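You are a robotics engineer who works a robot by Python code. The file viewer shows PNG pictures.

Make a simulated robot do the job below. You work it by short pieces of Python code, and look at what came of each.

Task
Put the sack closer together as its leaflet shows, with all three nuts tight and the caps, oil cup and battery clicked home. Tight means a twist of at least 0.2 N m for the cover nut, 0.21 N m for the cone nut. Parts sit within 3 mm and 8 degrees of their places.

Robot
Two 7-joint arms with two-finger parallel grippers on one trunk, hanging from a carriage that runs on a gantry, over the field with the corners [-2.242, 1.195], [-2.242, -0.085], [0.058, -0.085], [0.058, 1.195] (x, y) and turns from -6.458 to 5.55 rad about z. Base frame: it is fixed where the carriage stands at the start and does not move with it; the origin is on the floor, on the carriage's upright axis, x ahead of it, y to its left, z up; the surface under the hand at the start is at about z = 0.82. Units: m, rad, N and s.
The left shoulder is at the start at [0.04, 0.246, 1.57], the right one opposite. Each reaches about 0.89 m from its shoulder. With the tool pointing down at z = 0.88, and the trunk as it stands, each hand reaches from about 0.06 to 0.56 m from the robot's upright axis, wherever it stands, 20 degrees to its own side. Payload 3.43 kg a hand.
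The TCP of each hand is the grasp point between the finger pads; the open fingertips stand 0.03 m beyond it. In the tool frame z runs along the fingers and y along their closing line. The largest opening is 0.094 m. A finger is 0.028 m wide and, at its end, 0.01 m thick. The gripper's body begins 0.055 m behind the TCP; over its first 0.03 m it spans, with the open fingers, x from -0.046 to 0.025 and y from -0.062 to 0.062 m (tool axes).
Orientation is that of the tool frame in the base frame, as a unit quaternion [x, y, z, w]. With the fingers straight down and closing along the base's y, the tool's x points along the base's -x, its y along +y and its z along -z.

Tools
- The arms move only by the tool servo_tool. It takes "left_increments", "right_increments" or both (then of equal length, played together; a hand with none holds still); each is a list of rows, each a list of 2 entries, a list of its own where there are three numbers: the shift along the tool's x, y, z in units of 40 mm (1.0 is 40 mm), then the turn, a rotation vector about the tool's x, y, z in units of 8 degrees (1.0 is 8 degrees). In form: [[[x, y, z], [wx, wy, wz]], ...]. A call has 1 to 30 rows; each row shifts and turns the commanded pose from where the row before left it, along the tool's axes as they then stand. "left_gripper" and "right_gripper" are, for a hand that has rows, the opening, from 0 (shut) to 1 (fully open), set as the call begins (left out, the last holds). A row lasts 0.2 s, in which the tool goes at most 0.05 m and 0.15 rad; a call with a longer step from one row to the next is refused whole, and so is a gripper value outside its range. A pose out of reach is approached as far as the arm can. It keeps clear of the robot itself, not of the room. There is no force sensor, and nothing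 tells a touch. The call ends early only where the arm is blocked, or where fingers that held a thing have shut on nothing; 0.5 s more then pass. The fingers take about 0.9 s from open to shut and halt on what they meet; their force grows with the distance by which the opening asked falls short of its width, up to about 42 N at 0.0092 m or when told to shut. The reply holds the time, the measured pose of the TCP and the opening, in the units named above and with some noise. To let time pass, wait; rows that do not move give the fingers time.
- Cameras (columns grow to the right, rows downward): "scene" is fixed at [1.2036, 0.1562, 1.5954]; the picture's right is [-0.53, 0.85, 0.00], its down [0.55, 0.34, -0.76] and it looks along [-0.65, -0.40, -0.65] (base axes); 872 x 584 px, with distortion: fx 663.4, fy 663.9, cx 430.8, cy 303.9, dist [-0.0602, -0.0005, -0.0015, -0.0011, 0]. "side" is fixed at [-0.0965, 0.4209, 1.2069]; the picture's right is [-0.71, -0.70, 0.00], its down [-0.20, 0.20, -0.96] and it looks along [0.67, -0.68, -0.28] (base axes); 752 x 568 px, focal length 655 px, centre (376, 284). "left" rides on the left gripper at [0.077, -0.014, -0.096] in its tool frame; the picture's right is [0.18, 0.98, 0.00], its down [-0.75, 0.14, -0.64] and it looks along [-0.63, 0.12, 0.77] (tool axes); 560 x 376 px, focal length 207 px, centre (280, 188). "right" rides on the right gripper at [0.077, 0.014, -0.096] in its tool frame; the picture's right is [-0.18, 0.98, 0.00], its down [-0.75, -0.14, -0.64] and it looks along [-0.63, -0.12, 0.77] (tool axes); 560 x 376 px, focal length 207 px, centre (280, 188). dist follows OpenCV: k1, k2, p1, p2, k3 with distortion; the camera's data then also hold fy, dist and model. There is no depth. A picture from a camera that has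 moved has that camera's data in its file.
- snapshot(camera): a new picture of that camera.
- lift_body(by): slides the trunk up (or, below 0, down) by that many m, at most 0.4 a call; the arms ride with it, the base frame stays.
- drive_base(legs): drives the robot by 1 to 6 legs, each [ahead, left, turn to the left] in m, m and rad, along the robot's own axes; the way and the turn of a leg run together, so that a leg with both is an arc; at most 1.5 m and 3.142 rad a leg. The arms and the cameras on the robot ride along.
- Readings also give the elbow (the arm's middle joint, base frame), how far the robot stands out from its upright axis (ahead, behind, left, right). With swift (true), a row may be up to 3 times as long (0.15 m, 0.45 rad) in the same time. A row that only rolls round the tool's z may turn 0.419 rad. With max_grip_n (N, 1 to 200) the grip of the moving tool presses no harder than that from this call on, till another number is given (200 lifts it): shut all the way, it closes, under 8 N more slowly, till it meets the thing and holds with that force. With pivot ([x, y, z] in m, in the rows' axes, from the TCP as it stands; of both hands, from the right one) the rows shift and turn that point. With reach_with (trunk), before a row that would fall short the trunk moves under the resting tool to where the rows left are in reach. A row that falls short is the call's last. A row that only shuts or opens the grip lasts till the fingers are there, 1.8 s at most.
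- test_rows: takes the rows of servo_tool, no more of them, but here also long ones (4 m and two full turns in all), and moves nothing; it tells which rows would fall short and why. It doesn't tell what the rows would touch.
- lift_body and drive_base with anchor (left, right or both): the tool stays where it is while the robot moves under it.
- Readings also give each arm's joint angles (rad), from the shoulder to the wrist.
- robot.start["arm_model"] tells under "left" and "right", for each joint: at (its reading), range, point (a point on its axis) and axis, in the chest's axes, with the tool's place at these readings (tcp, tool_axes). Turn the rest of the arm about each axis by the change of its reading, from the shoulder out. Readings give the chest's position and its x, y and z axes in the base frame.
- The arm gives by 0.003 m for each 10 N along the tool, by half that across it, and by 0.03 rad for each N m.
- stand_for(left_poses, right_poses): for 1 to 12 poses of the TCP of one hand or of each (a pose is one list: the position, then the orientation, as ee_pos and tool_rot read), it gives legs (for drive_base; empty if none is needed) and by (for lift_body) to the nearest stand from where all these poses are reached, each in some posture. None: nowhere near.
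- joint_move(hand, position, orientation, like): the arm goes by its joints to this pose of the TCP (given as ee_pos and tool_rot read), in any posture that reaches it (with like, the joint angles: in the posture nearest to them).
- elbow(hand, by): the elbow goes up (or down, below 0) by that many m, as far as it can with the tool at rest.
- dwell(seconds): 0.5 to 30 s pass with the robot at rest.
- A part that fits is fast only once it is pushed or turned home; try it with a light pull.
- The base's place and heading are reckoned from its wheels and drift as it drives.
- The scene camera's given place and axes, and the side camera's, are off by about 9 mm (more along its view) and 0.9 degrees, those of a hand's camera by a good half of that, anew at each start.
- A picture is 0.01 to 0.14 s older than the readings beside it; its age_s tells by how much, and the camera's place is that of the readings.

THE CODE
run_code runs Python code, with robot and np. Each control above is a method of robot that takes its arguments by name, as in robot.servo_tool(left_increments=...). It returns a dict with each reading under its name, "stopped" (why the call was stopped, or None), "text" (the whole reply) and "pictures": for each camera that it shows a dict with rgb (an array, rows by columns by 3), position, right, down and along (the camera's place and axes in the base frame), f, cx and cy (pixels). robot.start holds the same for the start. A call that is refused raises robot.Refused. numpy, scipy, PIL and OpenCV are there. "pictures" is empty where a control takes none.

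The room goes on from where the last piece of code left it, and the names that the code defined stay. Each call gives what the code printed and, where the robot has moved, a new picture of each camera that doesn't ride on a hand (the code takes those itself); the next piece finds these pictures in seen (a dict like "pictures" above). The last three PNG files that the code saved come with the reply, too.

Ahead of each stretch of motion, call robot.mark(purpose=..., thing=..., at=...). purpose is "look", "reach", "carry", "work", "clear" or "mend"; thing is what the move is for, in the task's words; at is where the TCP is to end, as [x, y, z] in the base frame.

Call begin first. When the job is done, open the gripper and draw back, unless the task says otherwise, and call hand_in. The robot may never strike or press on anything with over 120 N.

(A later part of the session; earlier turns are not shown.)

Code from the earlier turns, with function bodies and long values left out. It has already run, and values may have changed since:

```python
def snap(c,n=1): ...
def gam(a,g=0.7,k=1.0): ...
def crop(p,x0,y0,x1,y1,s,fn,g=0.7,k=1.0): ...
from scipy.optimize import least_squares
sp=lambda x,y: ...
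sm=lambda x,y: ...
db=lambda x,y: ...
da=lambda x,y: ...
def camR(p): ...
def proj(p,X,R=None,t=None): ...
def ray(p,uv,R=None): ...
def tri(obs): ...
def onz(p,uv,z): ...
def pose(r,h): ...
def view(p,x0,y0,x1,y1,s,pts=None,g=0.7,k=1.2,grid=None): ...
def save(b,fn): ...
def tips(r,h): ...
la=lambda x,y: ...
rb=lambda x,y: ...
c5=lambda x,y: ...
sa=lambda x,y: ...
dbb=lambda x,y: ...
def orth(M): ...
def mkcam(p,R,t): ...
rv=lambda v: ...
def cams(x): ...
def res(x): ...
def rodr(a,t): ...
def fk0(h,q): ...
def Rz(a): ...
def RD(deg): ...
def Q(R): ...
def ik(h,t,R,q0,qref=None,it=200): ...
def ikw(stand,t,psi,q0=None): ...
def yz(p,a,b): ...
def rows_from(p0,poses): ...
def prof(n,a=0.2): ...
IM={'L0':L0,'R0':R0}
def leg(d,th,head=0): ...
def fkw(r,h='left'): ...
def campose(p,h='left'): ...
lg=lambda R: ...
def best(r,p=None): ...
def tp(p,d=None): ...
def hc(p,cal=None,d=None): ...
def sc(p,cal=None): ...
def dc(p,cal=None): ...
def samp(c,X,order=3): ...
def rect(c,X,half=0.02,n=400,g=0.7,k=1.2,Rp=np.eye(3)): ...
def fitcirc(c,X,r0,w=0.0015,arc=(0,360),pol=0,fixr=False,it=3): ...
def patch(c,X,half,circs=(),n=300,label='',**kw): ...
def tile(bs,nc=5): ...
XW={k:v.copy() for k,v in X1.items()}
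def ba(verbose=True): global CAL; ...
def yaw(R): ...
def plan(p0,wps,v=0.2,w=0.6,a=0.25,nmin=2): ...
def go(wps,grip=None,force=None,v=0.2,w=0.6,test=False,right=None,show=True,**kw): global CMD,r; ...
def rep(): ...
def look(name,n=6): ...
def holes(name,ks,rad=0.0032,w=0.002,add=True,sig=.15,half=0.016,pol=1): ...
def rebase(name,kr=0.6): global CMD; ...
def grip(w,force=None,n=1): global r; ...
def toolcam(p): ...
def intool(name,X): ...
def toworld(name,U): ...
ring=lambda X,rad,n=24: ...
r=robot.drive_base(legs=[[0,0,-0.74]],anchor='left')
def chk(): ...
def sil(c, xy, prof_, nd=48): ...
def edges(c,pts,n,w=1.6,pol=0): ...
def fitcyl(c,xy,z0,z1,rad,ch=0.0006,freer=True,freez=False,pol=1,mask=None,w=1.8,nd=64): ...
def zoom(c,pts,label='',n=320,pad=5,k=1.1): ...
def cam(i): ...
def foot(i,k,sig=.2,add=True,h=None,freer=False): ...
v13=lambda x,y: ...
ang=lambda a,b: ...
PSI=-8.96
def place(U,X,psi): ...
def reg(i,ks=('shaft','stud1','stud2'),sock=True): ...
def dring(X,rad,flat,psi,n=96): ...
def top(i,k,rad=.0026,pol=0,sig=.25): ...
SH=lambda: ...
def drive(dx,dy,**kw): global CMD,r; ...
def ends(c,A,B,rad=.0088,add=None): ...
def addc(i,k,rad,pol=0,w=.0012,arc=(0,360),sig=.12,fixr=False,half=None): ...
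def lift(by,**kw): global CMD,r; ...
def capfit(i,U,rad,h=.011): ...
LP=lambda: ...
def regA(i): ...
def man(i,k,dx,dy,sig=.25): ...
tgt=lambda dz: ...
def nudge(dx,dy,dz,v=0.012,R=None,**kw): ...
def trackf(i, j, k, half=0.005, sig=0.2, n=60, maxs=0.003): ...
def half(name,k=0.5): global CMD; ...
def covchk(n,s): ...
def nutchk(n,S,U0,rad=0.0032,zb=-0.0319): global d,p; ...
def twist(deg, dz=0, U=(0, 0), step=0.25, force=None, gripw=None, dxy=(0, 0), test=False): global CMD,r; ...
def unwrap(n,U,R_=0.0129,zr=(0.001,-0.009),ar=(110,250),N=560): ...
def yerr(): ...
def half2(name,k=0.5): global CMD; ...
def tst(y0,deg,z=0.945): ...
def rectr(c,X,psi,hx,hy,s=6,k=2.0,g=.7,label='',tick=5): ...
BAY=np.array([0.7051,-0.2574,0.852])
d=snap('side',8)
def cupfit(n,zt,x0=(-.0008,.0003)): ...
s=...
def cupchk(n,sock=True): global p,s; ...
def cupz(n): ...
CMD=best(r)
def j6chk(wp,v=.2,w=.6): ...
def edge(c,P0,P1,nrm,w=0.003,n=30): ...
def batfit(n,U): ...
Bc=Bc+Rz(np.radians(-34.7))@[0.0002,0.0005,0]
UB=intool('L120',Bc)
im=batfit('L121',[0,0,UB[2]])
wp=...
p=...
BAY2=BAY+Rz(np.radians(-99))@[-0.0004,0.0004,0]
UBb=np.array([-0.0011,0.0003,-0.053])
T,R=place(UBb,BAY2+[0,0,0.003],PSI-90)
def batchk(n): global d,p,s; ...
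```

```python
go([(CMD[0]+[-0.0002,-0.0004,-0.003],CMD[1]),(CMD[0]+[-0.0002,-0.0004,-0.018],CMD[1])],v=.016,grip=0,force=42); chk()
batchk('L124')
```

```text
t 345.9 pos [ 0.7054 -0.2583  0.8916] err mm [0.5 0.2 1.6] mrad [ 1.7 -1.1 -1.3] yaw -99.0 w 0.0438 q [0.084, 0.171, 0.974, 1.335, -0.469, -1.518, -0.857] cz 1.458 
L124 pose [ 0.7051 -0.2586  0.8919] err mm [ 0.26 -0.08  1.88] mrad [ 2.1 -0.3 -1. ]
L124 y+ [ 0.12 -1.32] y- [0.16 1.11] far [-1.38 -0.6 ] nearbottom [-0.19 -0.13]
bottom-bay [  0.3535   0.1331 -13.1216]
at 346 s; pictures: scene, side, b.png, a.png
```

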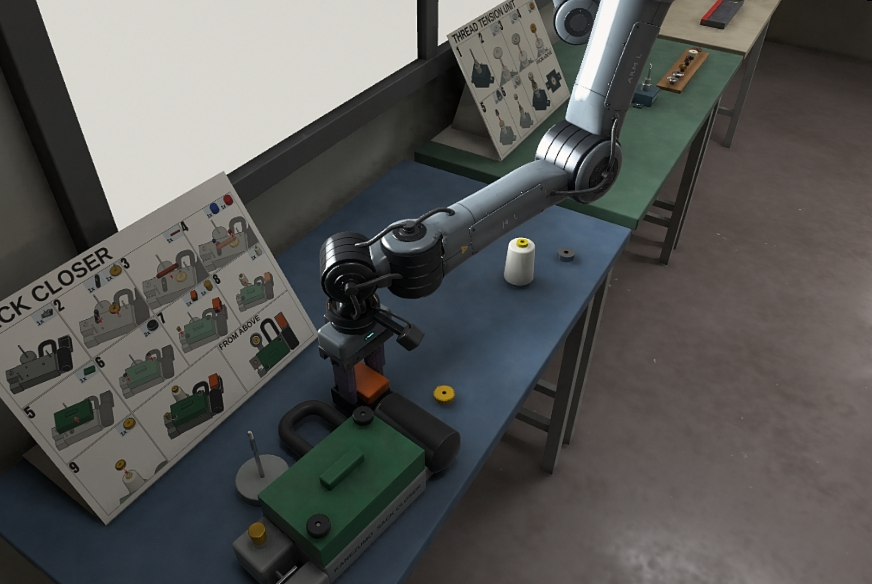

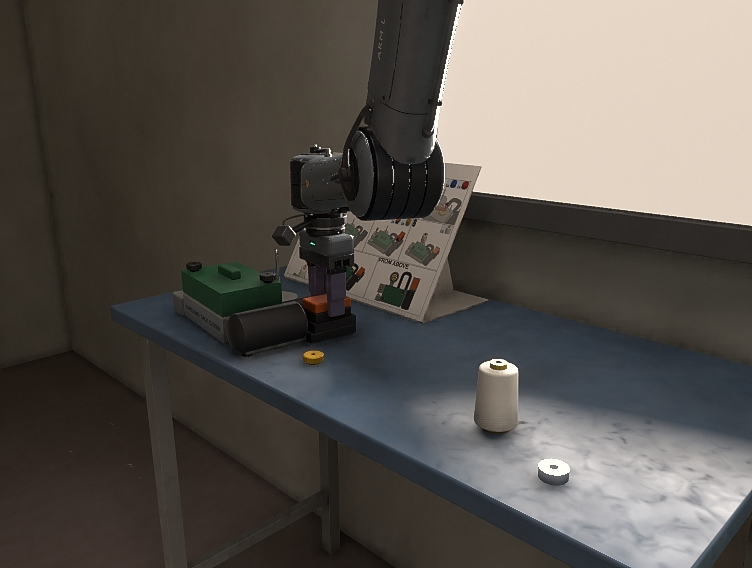

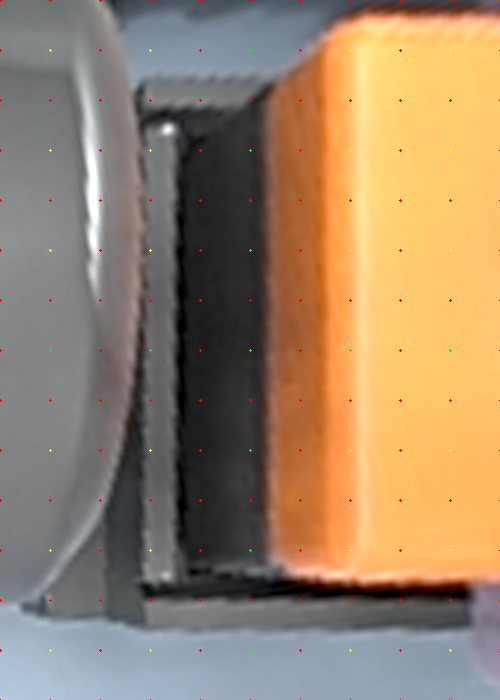

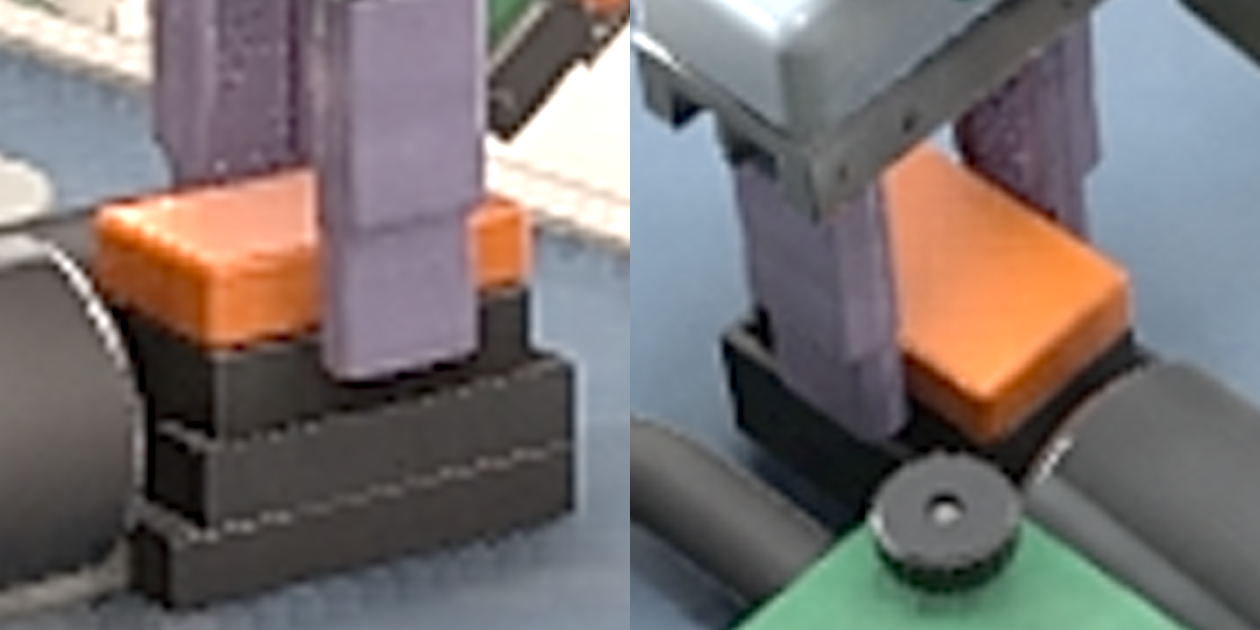

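```python
robot.mark(purpose='work',thing='battery: press it home',at=[BAY[0],BAY[1],0.889])
nudge(0,0,-0.007,v=.008)
batchk('L125')
```

```text
t 347.3 pos [ 0.7045 -0.2578  0.8909] err mm [-0.4  0.7  7.9] mrad [ 1.2 -0.9  0.3] yaw -98.9 w 0.0438 q [0.082, 0.169, 0.976, 1.335, -0.471, -1.515, -0.857] cz 1.4581 
L125 pose [ 0.7043 -0.258   0.8906] err mm [-0.61  0.55  7.65] mrad [ 1.2 -0.9  0.5]
L125 y+ [ 0.13 -0.84] y- [0.1  1.32] far [-1.2 -0.2] nearbottom [0.24 1.61]
bottom-bay [ -0.0885  -0.79   -14.3489]
at 347 s; pictures: scene, side, b.png, a.png
```

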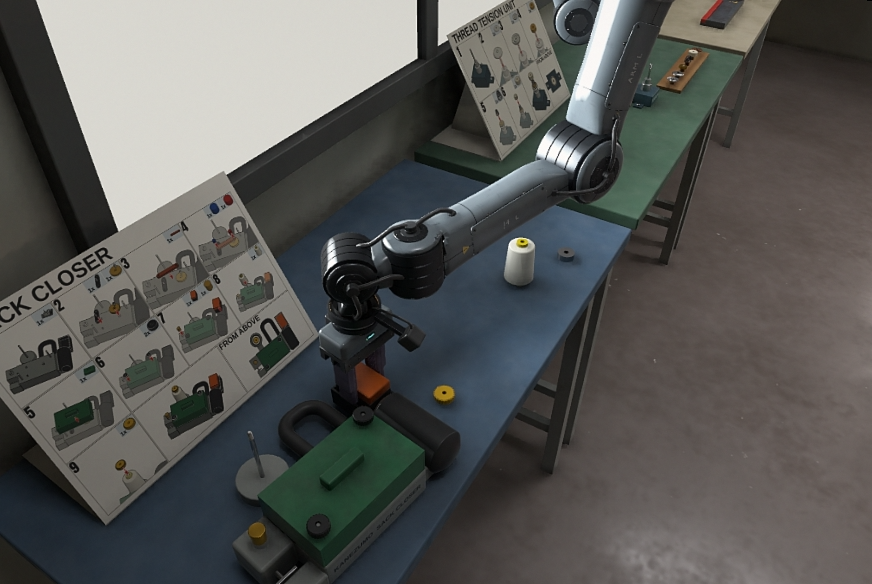

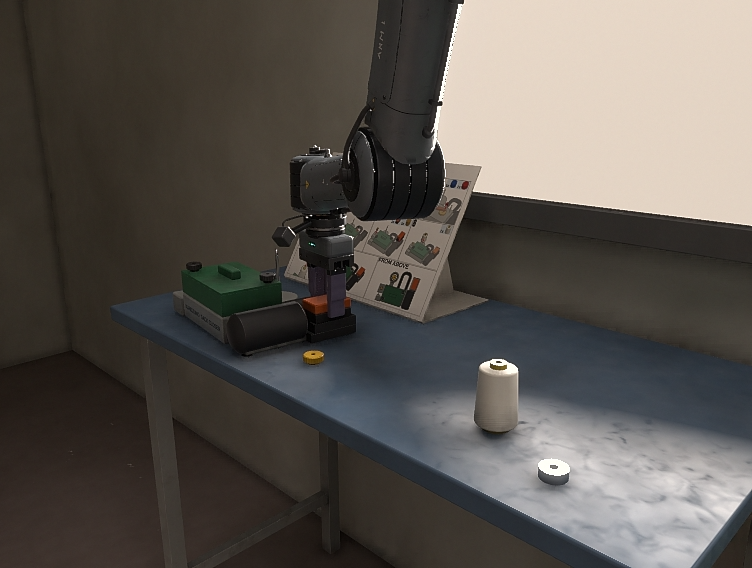

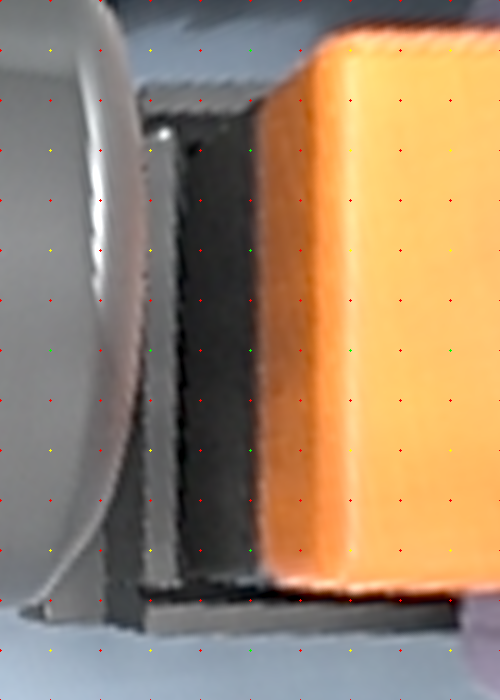

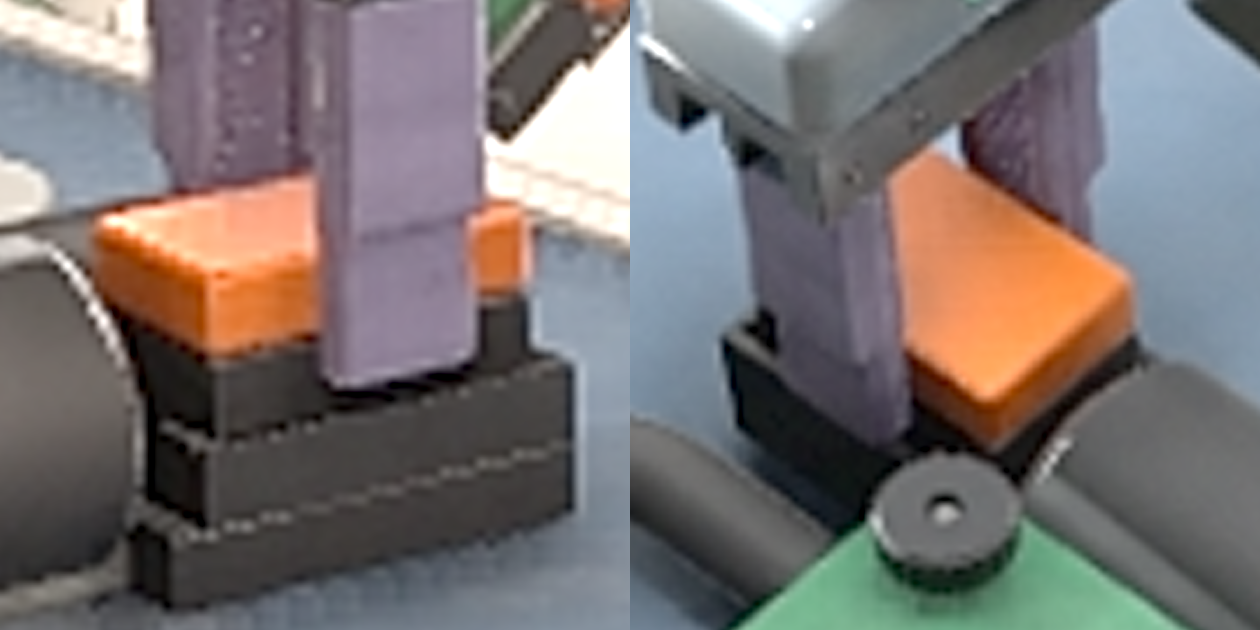

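```python
d_home=d; s_home=s
robot.mark(purpose='work',thing='battery: check it with a light pull',at=[BAY[0],BAY[1],0.893])
nudge(0,0,0.0065,v=.014)
grip(0,7)
nudge(0,0,0.0042,v=.008)
batchk('L126')
```

```text
t 348.2 pos [ 0.7044 -0.2578  0.8908] err mm [-0.5  0.7  1.3] mrad [ 1.  -1.4  0.5] yaw -98.9 w 0.0438 q [0.082, 0.168, 0.977, 1.339, -0.471, -1.517, -0.857] cz 1.4569 
t 348.9 pos [ 0.7043 -0.2576  0.8906] err mm [-0.5  1.   1.1] mrad [ 1.  -2.4  1.1] yaw -98.9 w 0.0439 q [0.08, 0.169, 0.974, 1.337, -0.469, -1.515, -0.855] cz 1.4572 
t 350.1 pos [ 0.7051 -0.2587  0.8916] err mm [ 0.3 -0.2 -2.1] mrad [ 3.2 -1.6  1. ] yaw -98.9 w 0.0439 q [0.082, 0.169, 0.976, 1.339, -0.471, -1.518, -0.855] cz 1.4571 
L126 pose [ 0.7052 -0.2582  0.8912] err mm [ 0.32  0.29 -2.46] mrad [ 3.3 -1.7  1.4]
L126 y+ [-0.14 -1.23] y- [0.23 0.69] far [-1.94 -0.13] nearbottom [0.14 0.73]
bottom-bay [ -0.1021   0.1981 -13.7599]
at 350 s; pictures: scene, side, b.png, a.png
```

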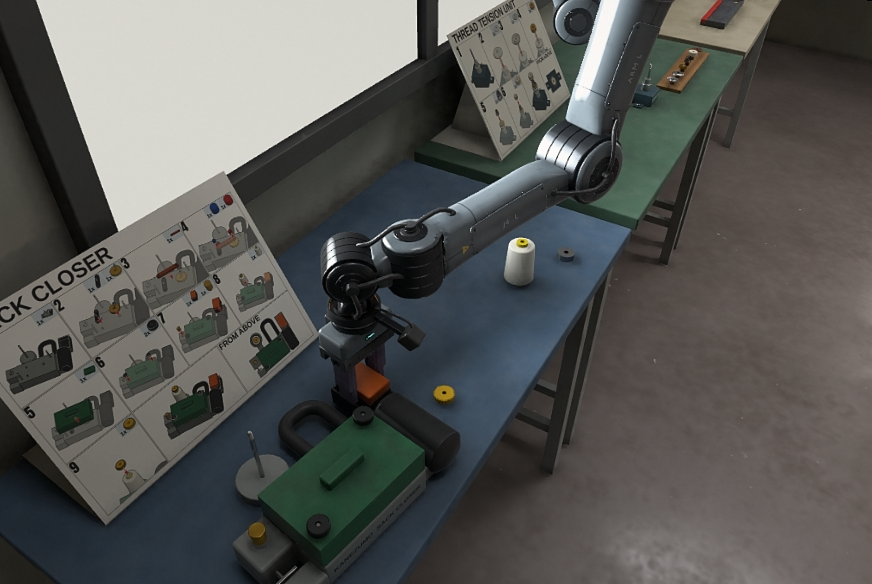

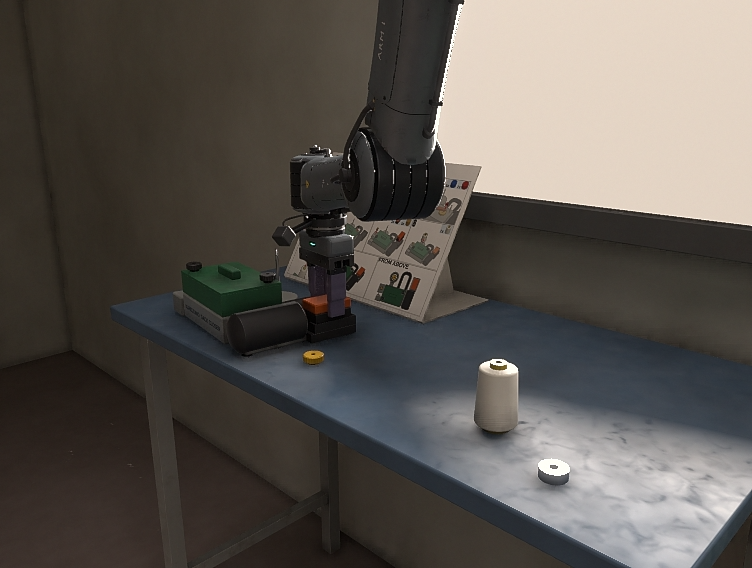

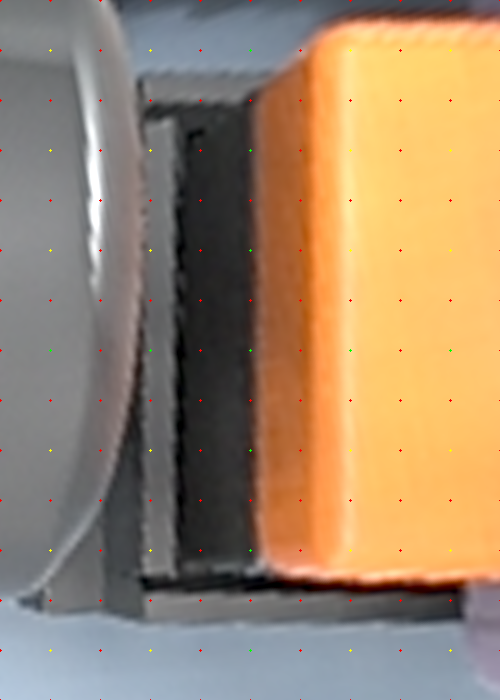

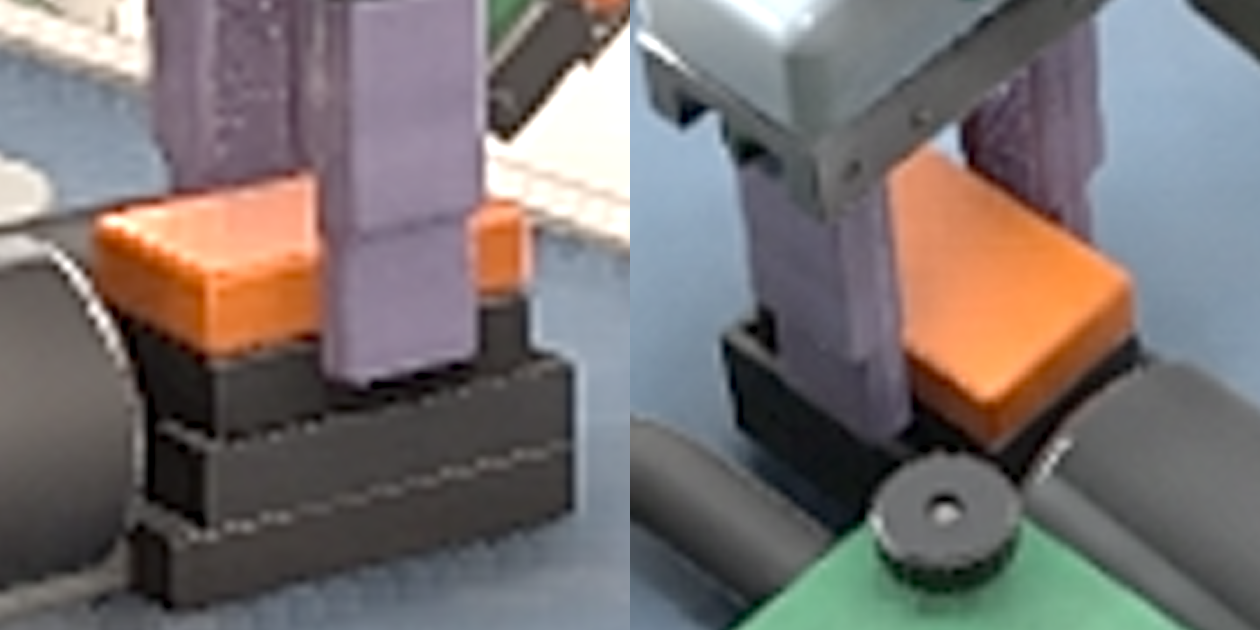

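```python
robot.mark(purpose='clear',thing='battery',at=[BAY[0],BAY[1],0.925])
grip(0.056,25); b_=best(r); CMD=(CMD[0]+0.5*(b_[0]-CMD[0]),CMD[1])
C=XW['cone'].copy(); print(C); t0=CMD[0].copy()
wp=[(t0+[0,0,0.024],CMD[1]),(t0+[-0.03,-0.012,0.036],RD(-99)),([0.50,-0.34,0.93],RD(-98)),([0.36,-0.335,0.932],RD(-96)),([0.32,-0.26,0.952],RD(-95)),([C[0],C[1],0.95],RD(-95))]
j6chk(wp,.18)
if go(wp,v=.18,test=True):
    robot.mark(purpose='reach',thing='thread cone',at=[C[0],C[1],0.899])
    go(wp,v=.18); chk(); print(r['left_elbow'])
    p=look('L127'); c=cam('L127'); b=holes('L127',['cone'],0.00385,half=.032)
    save(view(p,0,0,560,376,2,pts=[proj(c,C)]),'a.png'); save(b[0],'b.png')
```

```text
t 351.3 pos [ 0.7054 -0.2586  0.8943] err mm [ 0.6 -0.1  0.6] mrad [ 2.4 -0.2  1.3] yaw -98.9 w 0.0557 q [0.086, 0.168, 0.979, 1.344, -0.473, -1.527, -0.855] cz 1.4572 
[ 0.3159 -0.1925  0.9036]
-1.57/-72 -1.64/-70 -1.66/-66 -1.66/-62 -1.66/-57 -1.67/-52 -1.67/-47 -1.66/-41 -1.66/-36 -1.65/-29 -1.65/-23 -1.64/-15 -1.64/-12 -1.63/-9 -1.58/-8 -1.51/-9 -1.48/-9
17 every row is in reach
t 355.3 pos [ 0.3178 -0.1916  0.9504] err mm [1.8 0.9 0.4] mrad [-0.5  2.6  0.2] yaw -95.0 w 0.0557 q [-0.815, -0.01, 0.044, 2.302, -0.319, -1.482, 0.007] cz 1.4572 
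[0.2617, 0.1566, 1.2021]
L127 pose [ 0.3173 -0.1917  0.9503] err mm [1.42 0.74 0.32] mrad [-0.7  2.7  0.2]
L127 cone [ 0.3161 -0.1924  0.9036] [0.19 0.12] r 3.73 0.05
at 355 s; pictures: scene, side, a.png, b.png
```

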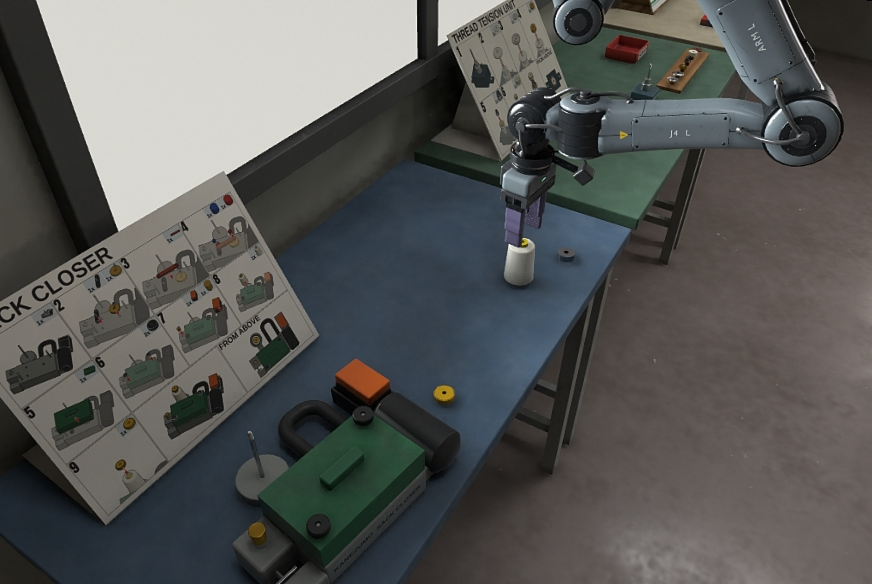

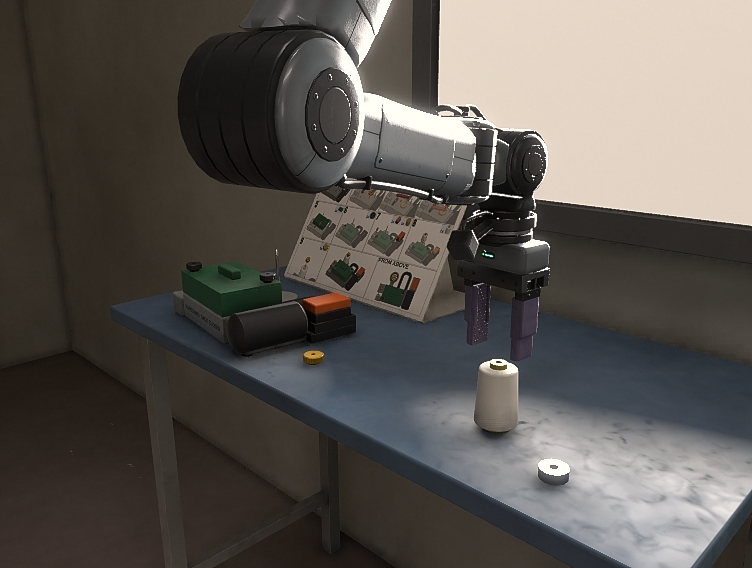

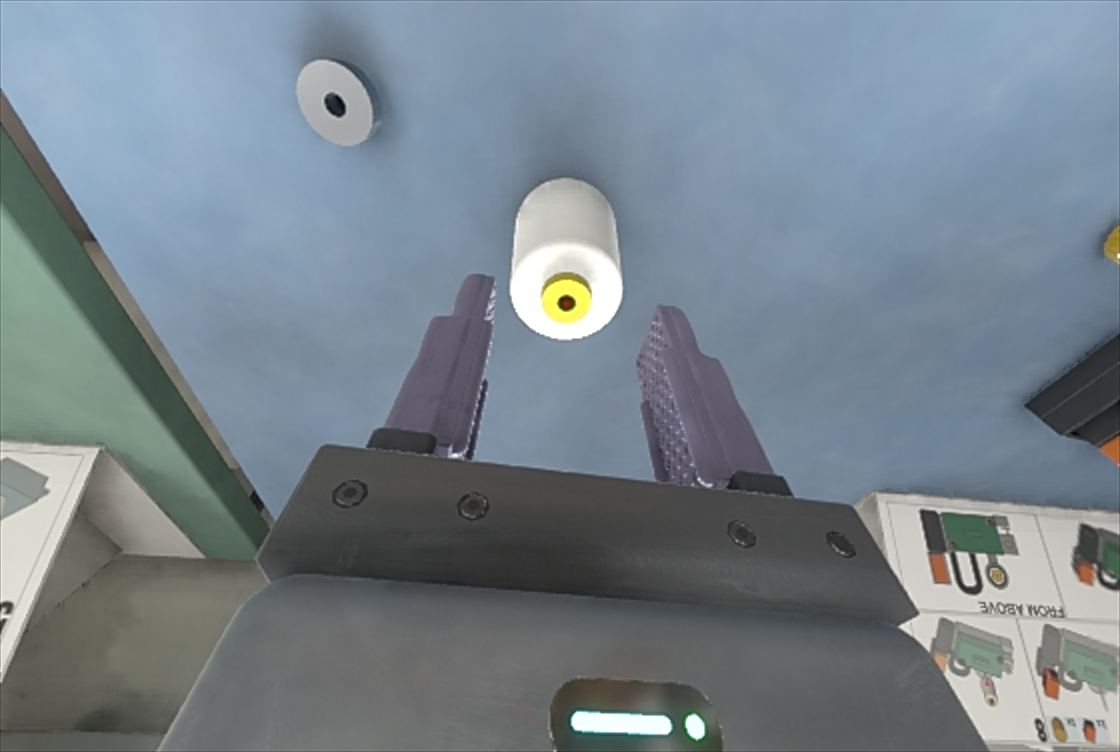

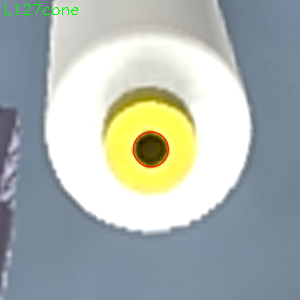

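```python
ba(False); C=XW['cone'].copy(); half2('L127',0.7); d_cone=snap('side',8); s_cone=snap('scene',8)
go([([C[0],C[1],0.93],RD(-95)),([C[0],C[1],0.902],RD(-95))],v=.05,grip=0.067); chk()
def conefit(n,U0):
    tc=toolcam(IM[n]); top=fitcirc(tc,U0,.0038,.002,pol=1,it=4)
    bot=fitcirc(tc,top[0]+[0,0,-0.077],.0265,.004,arc=(140,220),pol=0,fixr=True,it=4)
    print(n,'top',np.round(top[0]*1e3,2),round(top[1]*1e3,2),'bot',np.round(bot[0]*1e3,2),round(bot[2],2))
    return top[0],bot[0],view(IM[n],215,90,355,230,4,k=1.0,pts=[proj(tc,x) for x in np.vstack([ring(*top[:2],8),ring(*bot[:2])])])
look('L128'); UC=intool('L128',C); print(UC*1e3); t_,b_,im=conefit('L128',UC)
if abs(t_[1]-.00025)<0.0012 and abs(t_[0])<0.0015:
    grip(0,18); look('L129'); UCt,UCb,im2=conefit('L129',t_); im=np.hstack([im,im2])
save(im,'a.png')
```

```text
t 357.0 pos [ 0.3154 -0.1937  0.9025] err mm [-0.5 -1.2  0.5] mrad [-0.8  2.8  0.5] yaw -95.0 w 0.0671 q [-0.768, 0.098, -0.026, 2.149, -0.278, -1.368, 0.087] cz 1.4572 
L128 pose [ 0.3152 -0.1941  0.9023] err mm [-0.73 -1.6   0.32] mrad [-0.4  3.2 -0. ]
[-1.659   0.5865  1.3033]
L128 top [-1.18  0.46  1.3 ] 3.77 bot [ -1.71   0.57 -75.7 ] 0.04
t 358.8 pos [ 0.3155 -0.1938  0.9024] err mm [-0.4 -1.3  0.4] mrad [-0.8  2.8  0.5] yaw -95.0 w 0.0478 q [-0.768, 0.098, -0.026, 2.149, -0.278, -1.368, 0.087] cz 1.4572 
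L129 pose [ 0.3153 -0.1942  0.9023] err mm [-0.66 -1.69  0.3 ] mrad [-0.6  3.3 -0.1]
L129 top [-1.33  0.33  1.3 ] 3.77 bot [ -1.87   0.44 -75.7 ] 0.08
at 359 s; pictures: scene, side, a.png
```

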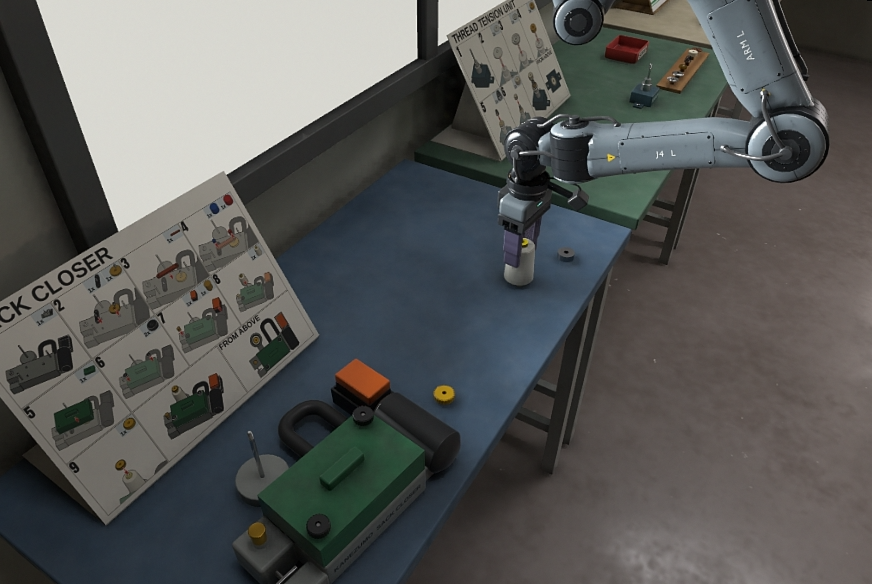

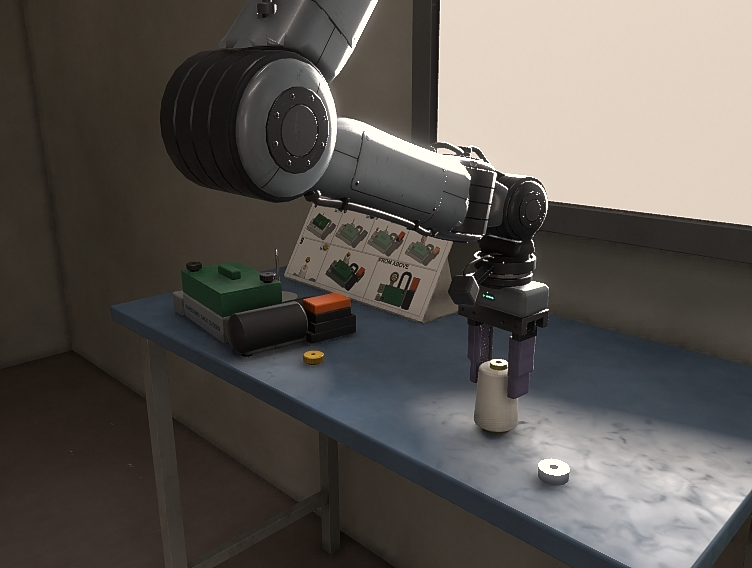

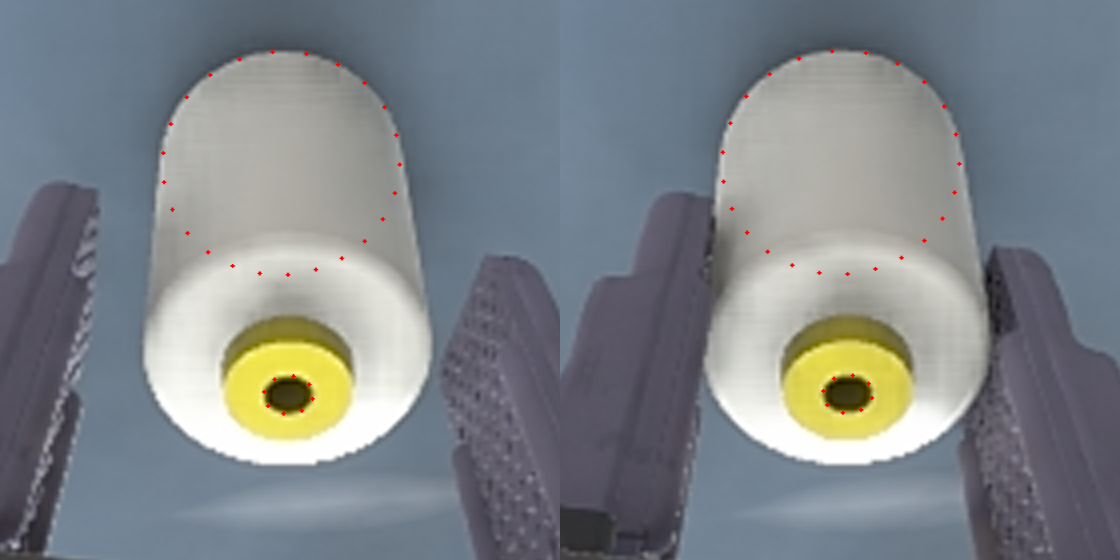

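```python
half2('L129',0.6); SP=XW['spin'].copy(); print(SP,XW['spinb'])
UCB=np.array([-0.0014,0.0003,-0.0828]); T,R=place(UCB,SP+[0,0,0.012],-99)
wp=[(CMD[0]+[0.002,-0.012,0.02],RD(-95)),([0.36,-0.32,0.942],RD(-97)),([0.55,-0.33,0.985],RD(-99)),([0.74,-0.30,1.035],RD(-99)),(T+[-0.02,0,0.012],R),(T,R)]
j6chk(wp,.16)
if go(wp,v=.16,test=True):
    robot.mark(purpose='carry',thing='thread cone',at=[SP[0],SP[1],0.922])
    go(wp,v=.16); chk()
    p=look('L130'); c=cam('L130'); t_,b_,im=conefit('L130',UCt)
    save(view(p,0,0,560,376,2,pts=[proj(c,XW[k]) for k in ('spin','spinb','nB1','stud1','stud2')]),'a.png'); save(im,'b.png')
```

```text
[ 0.8868 -0.2923  0.9324] [ 0.8868 -0.2924  0.8395]
-1.40/-9 -1.49/-10 -1.55/-12 -1.60/-14 -1.64/-16 -1.67/-21 -1.70/-27 -1.73/-33 -1.75/-38 -1.78/-43 -1.80/-47 -1.82/-51 -1.84/-54 -1.86/-58 -1.88/-61 -1.89/-64 -1.89/-66 -1.88/-69 -1.86/-71 -1.82/-72 -1.78/-74 -1.72/-75 -1.63/-76 -1.59/-77
24 every row is in reach
t 364.0 pos [ 0.8858 -0.2946  1.0273] err mm [-0.5 -0.9  0.1] mrad [-1.8 -2.1 -0.7] yaw -99.0 w 0.0478 q [0.485, 0.679, 0.873, 0.763, -0.337, -1.573, -1.052] cz 1.458 
L130 pose [ 0.8855 -0.2944  1.0271] err mm [-0.82 -0.74 -0.14] mrad [-1.5 -1.9 -0.8]
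L130 top [-1.28  0.31  1.3 ] 3.78 bot [ -1.81   0.52 -75.7 ] 0.07
at 364 s; pictures: scene, side, a.png, b.png
```

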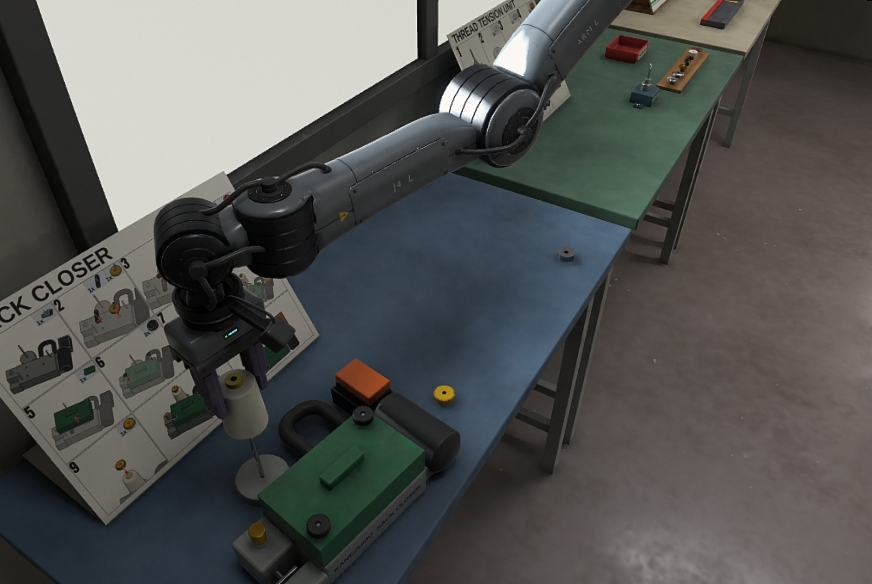

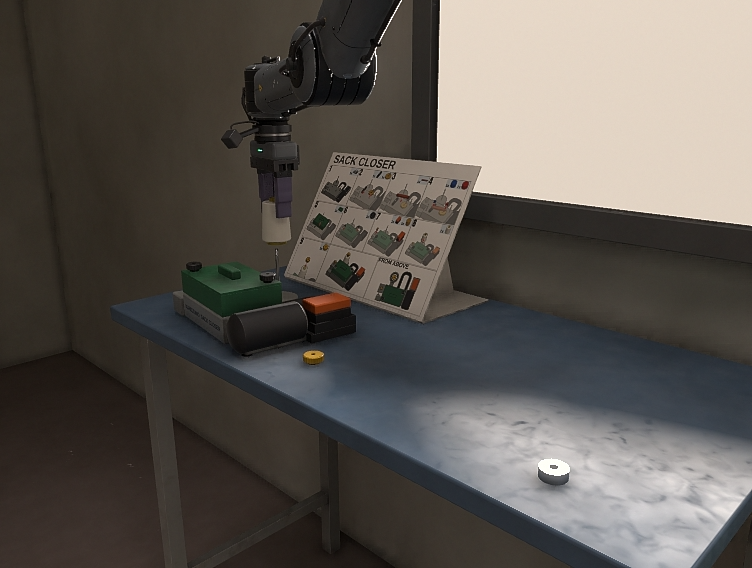

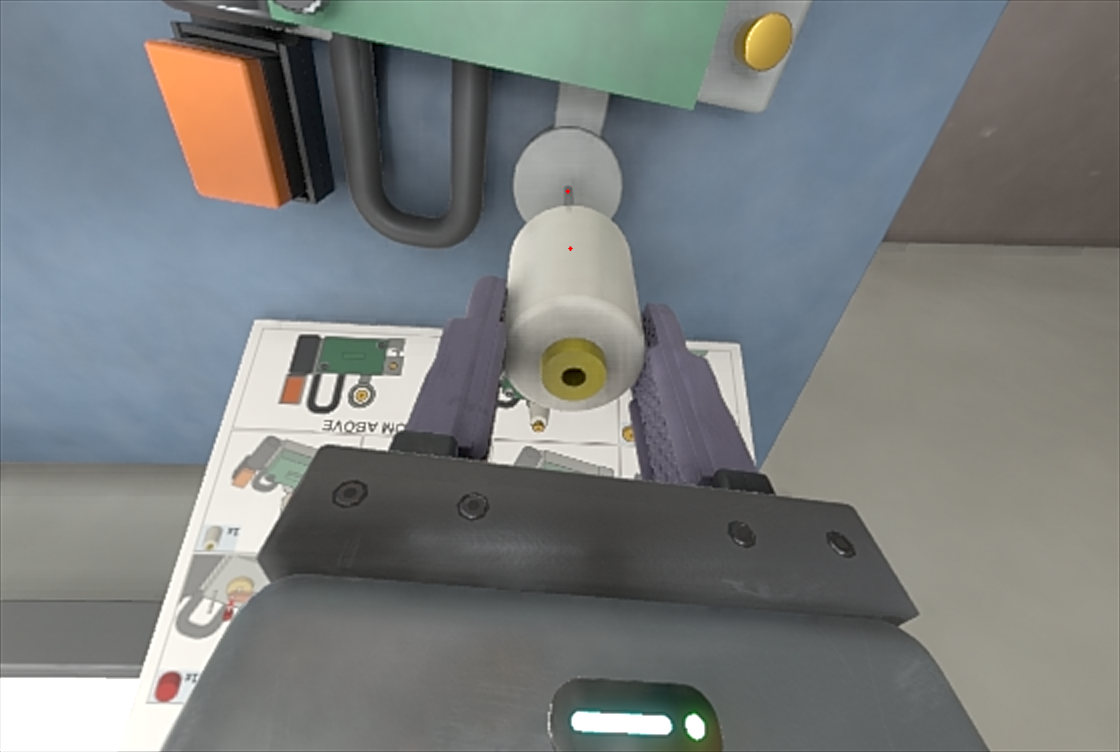

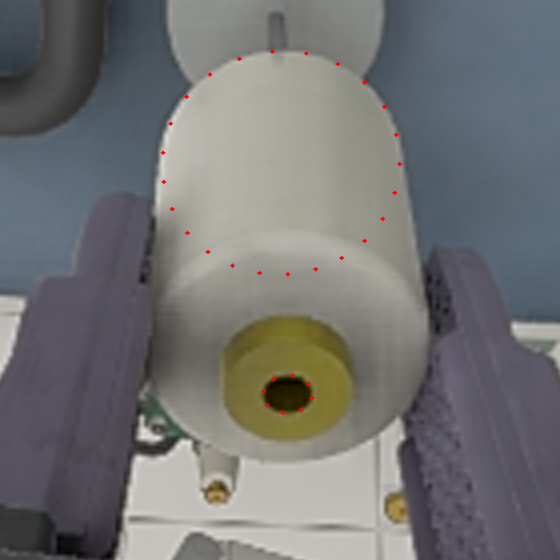

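```python
half2('L130',0.7); T,R=place(UCB,SP+[0,0,0.0025],-99)
go([(T,R)],v=.02); chk()
def conechk(n):
    global p,s,d
    p=look(n); t_,b_,im=conefit(n,UCt); X=toworld(n,UCB); print('bottom-spin',(X-SP)*1e3,'top',(toworld(n,UCt)-SP)*1e3)
    s=snap('scene',8); d=snap('side',8); u=proj(dc(d),SP); u2=proj(sc(s),SP)
    save(np.hstack([view(d,int(u[0])-28,int(u[1])-35,int(u[0])+28,int(u[1])+35,8,k=1.8,pts=[proj(dc(d),X)]),view(s,int(u2[0])-50,int(u2[1])-60,int(u2[0])+50,int(u2[1])+80,4,k=1.5),im]),'a.png')
conechk('L131')
```

```text
t 365.0 pos [ 0.8864 -0.2939  1.0178] err mm [ 0.1 -0.2  0.1] mrad [-1.1 -1.  -1.3] yaw -99.1 w 0.0478 q [0.483, 0.684, 0.866, 0.731, -0.332, -1.543, -1.056] cz 1.458 
L131 pose [ 0.8863 -0.2937  1.018 ] err mm [-0.06 -0.    0.25] mrad [-1.3 -1.4 -1. ]
L131 top [-1.29  0.33  1.3 ] 3.79 bot [ -1.8    0.52 -75.7 ] 0.08
bottom-spin [ 0.0593 -0.1133  2.7444] top [-0.041  -0.0803 86.8477]
at 365 s; pictures: scene, side, a.png
```

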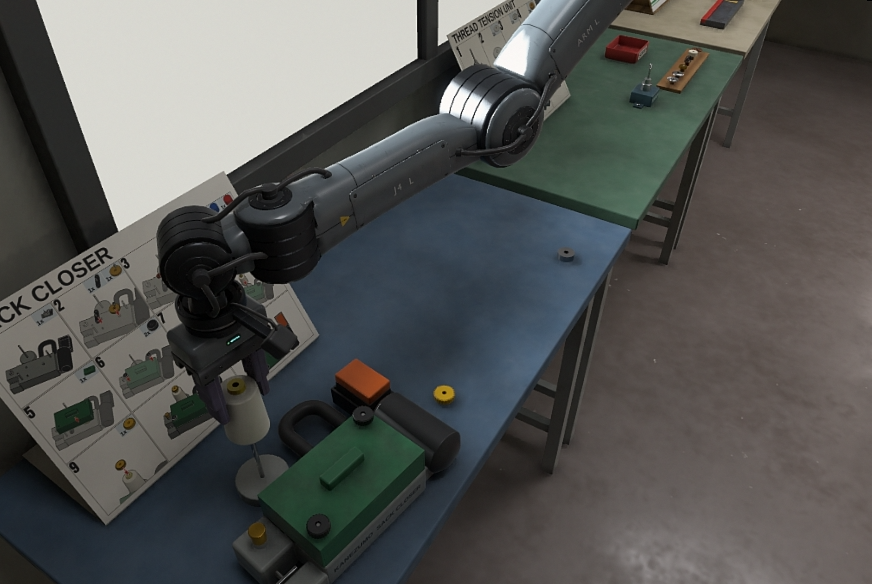

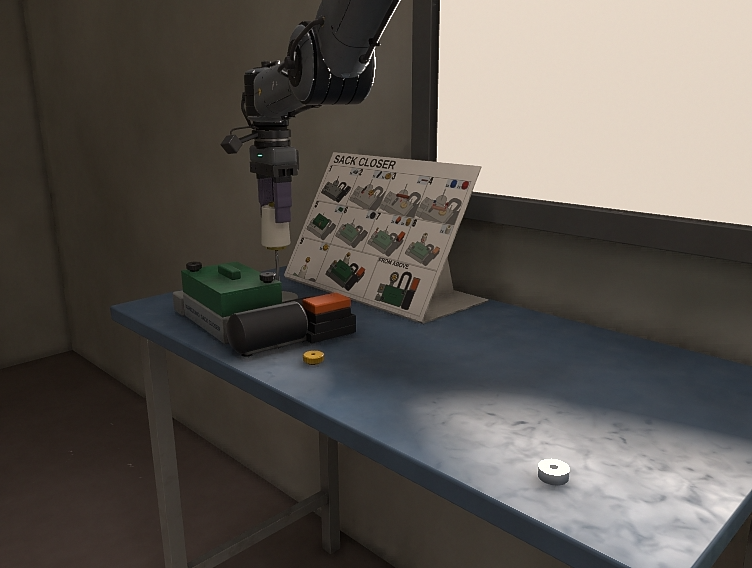

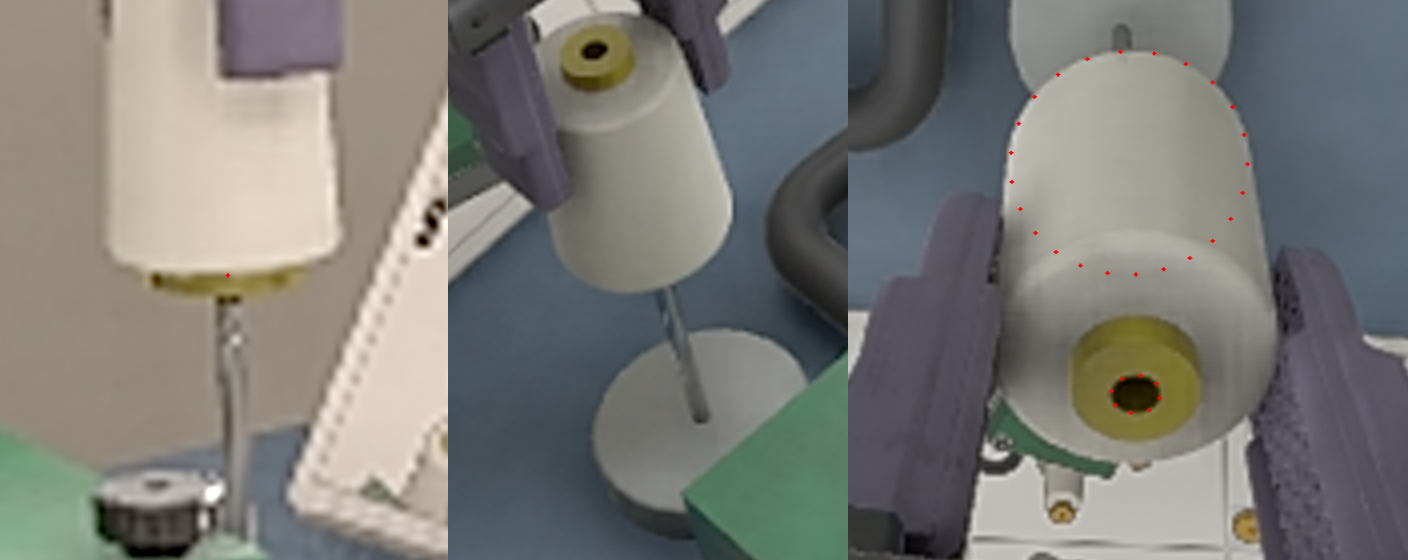

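```python
nudge(0,0,-0.009,v=.01)
e_=best(r)[0]-CMD[0]
if e_[2]<0.0015: nudge(0,0,-0.014,v=.025)
conechk('L132')
```

```text
t 366.6 pos [ 0.8869 -0.293   1.0097] err mm [0.6 0.7 1. ] mrad [-2.6 -2.3 -0.6] yaw -99.0 w 0.0478 q [0.485, 0.691, 0.857, 0.7, -0.325, -1.515, -1.059] cz 1.458 
t 367.8 pos [ 0.8862 -0.2924  0.9955] err mm [-0.1  1.3  0.8] mrad [-2.3 -3.  -1.7] yaw -99.1 w 0.0478 q [0.489, 0.7, 0.836, 0.644, -0.312, -1.464, -1.066] cz 1.458 
L132 pose [ 0.8858 -0.2924  0.9957] err mm [-0.54  1.24  1.  ] mrad [-1.7 -2.7 -1.6]
L132 top [-1.29  0.32  1.3 ] 3.79 bot [ -1.73   0.32 -75.7 ] 0.09
bottom-spin [ -0.3144   1.0961 -19.4983] top [-0.5266  1.1645 64.6048]
at 368 s; pictures: scene, side, a.png
```

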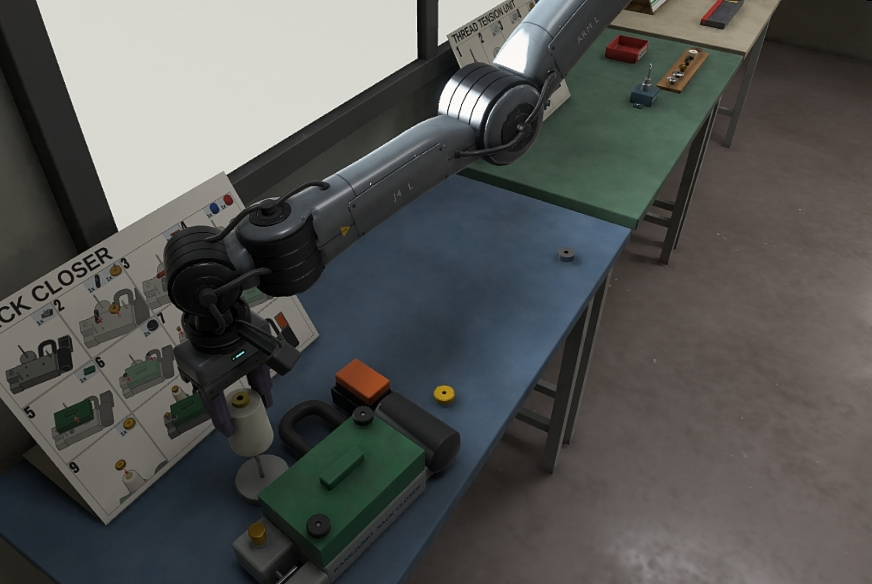

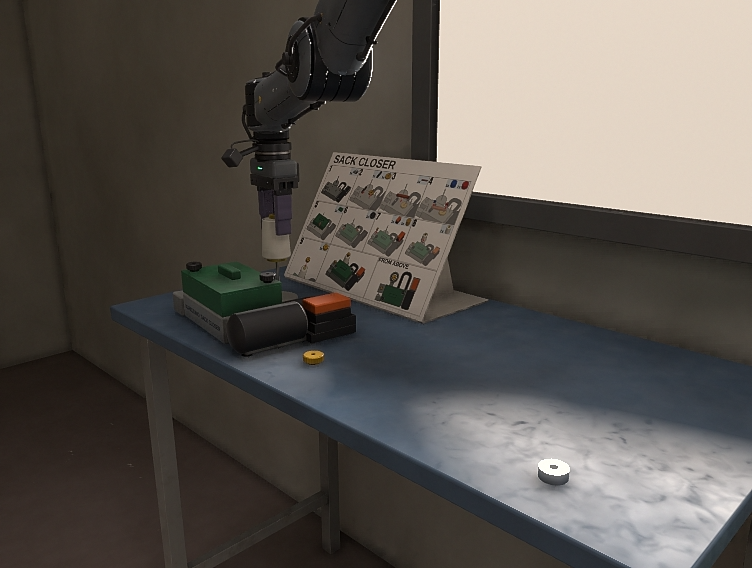

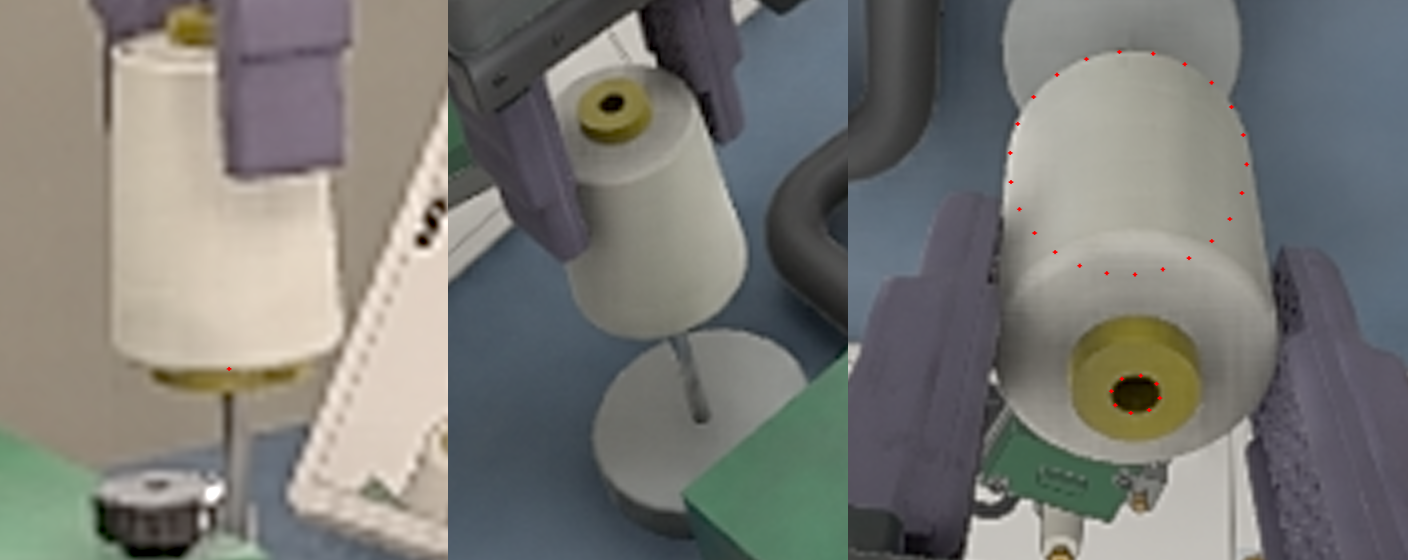

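```python
lift(-0.06); chk()
look('L133'); X=toworld('L133',UCB); print((X-XW['spinb'])*1e3); conefit('L133',UCt)
dv=XW['spinb']-X
nudge(0.6*dv[0],0.6*dv[1],dv[2]-0.0003,v=.015)
conechk('L134')
```

```text
t 369.1 pos [ 0.8871 -0.2936  0.936 ] err mm [0. 0. 0.] mrad [0. 0. 0.] yaw -99.1 w 0.0478 q [0.492, 0.705, 0.833, 0.639, -0.33, -1.464, -1.049] cz 1.3969 

L133 pose [ 0.8865 -0.2937  0.9359] err mm [-0.61 -0.09 -0.09] mrad [0.6 0.9 0.3]
[ 0.2459 -0.0462 13.6718]
L133 top [-0.3   0.59  1.3 ] 3.83 bot [ -1.36   0.5  -75.7 ] 0.12
t 370.8 pos [ 0.8858 -0.2936  0.9206] err mm [-1.1 -0.  -1.5] mrad [-1.2  0.3  0. ] yaw -99.1 w 0.0478 q [0.508, 0.719, 0.805, 0.564, -0.309, -1.407, -1.061] cz 1.3969 
L134 pose [ 0.8857 -0.2936  0.9204] err mm [-1.18 -0.07 -1.67] mrad [-0.6  0.5  0.3]
L134 top [-0.51  1.06  1.3 ] 3.67 bot [ -1.44   0.28 -75.7 ] 0.11
bottom-spin [ -0.4218  -0.1349 -94.8237] top [ -0.5424  -0.0446 -10.7204]
at 371 s; pictures: scene, side, a.png
```

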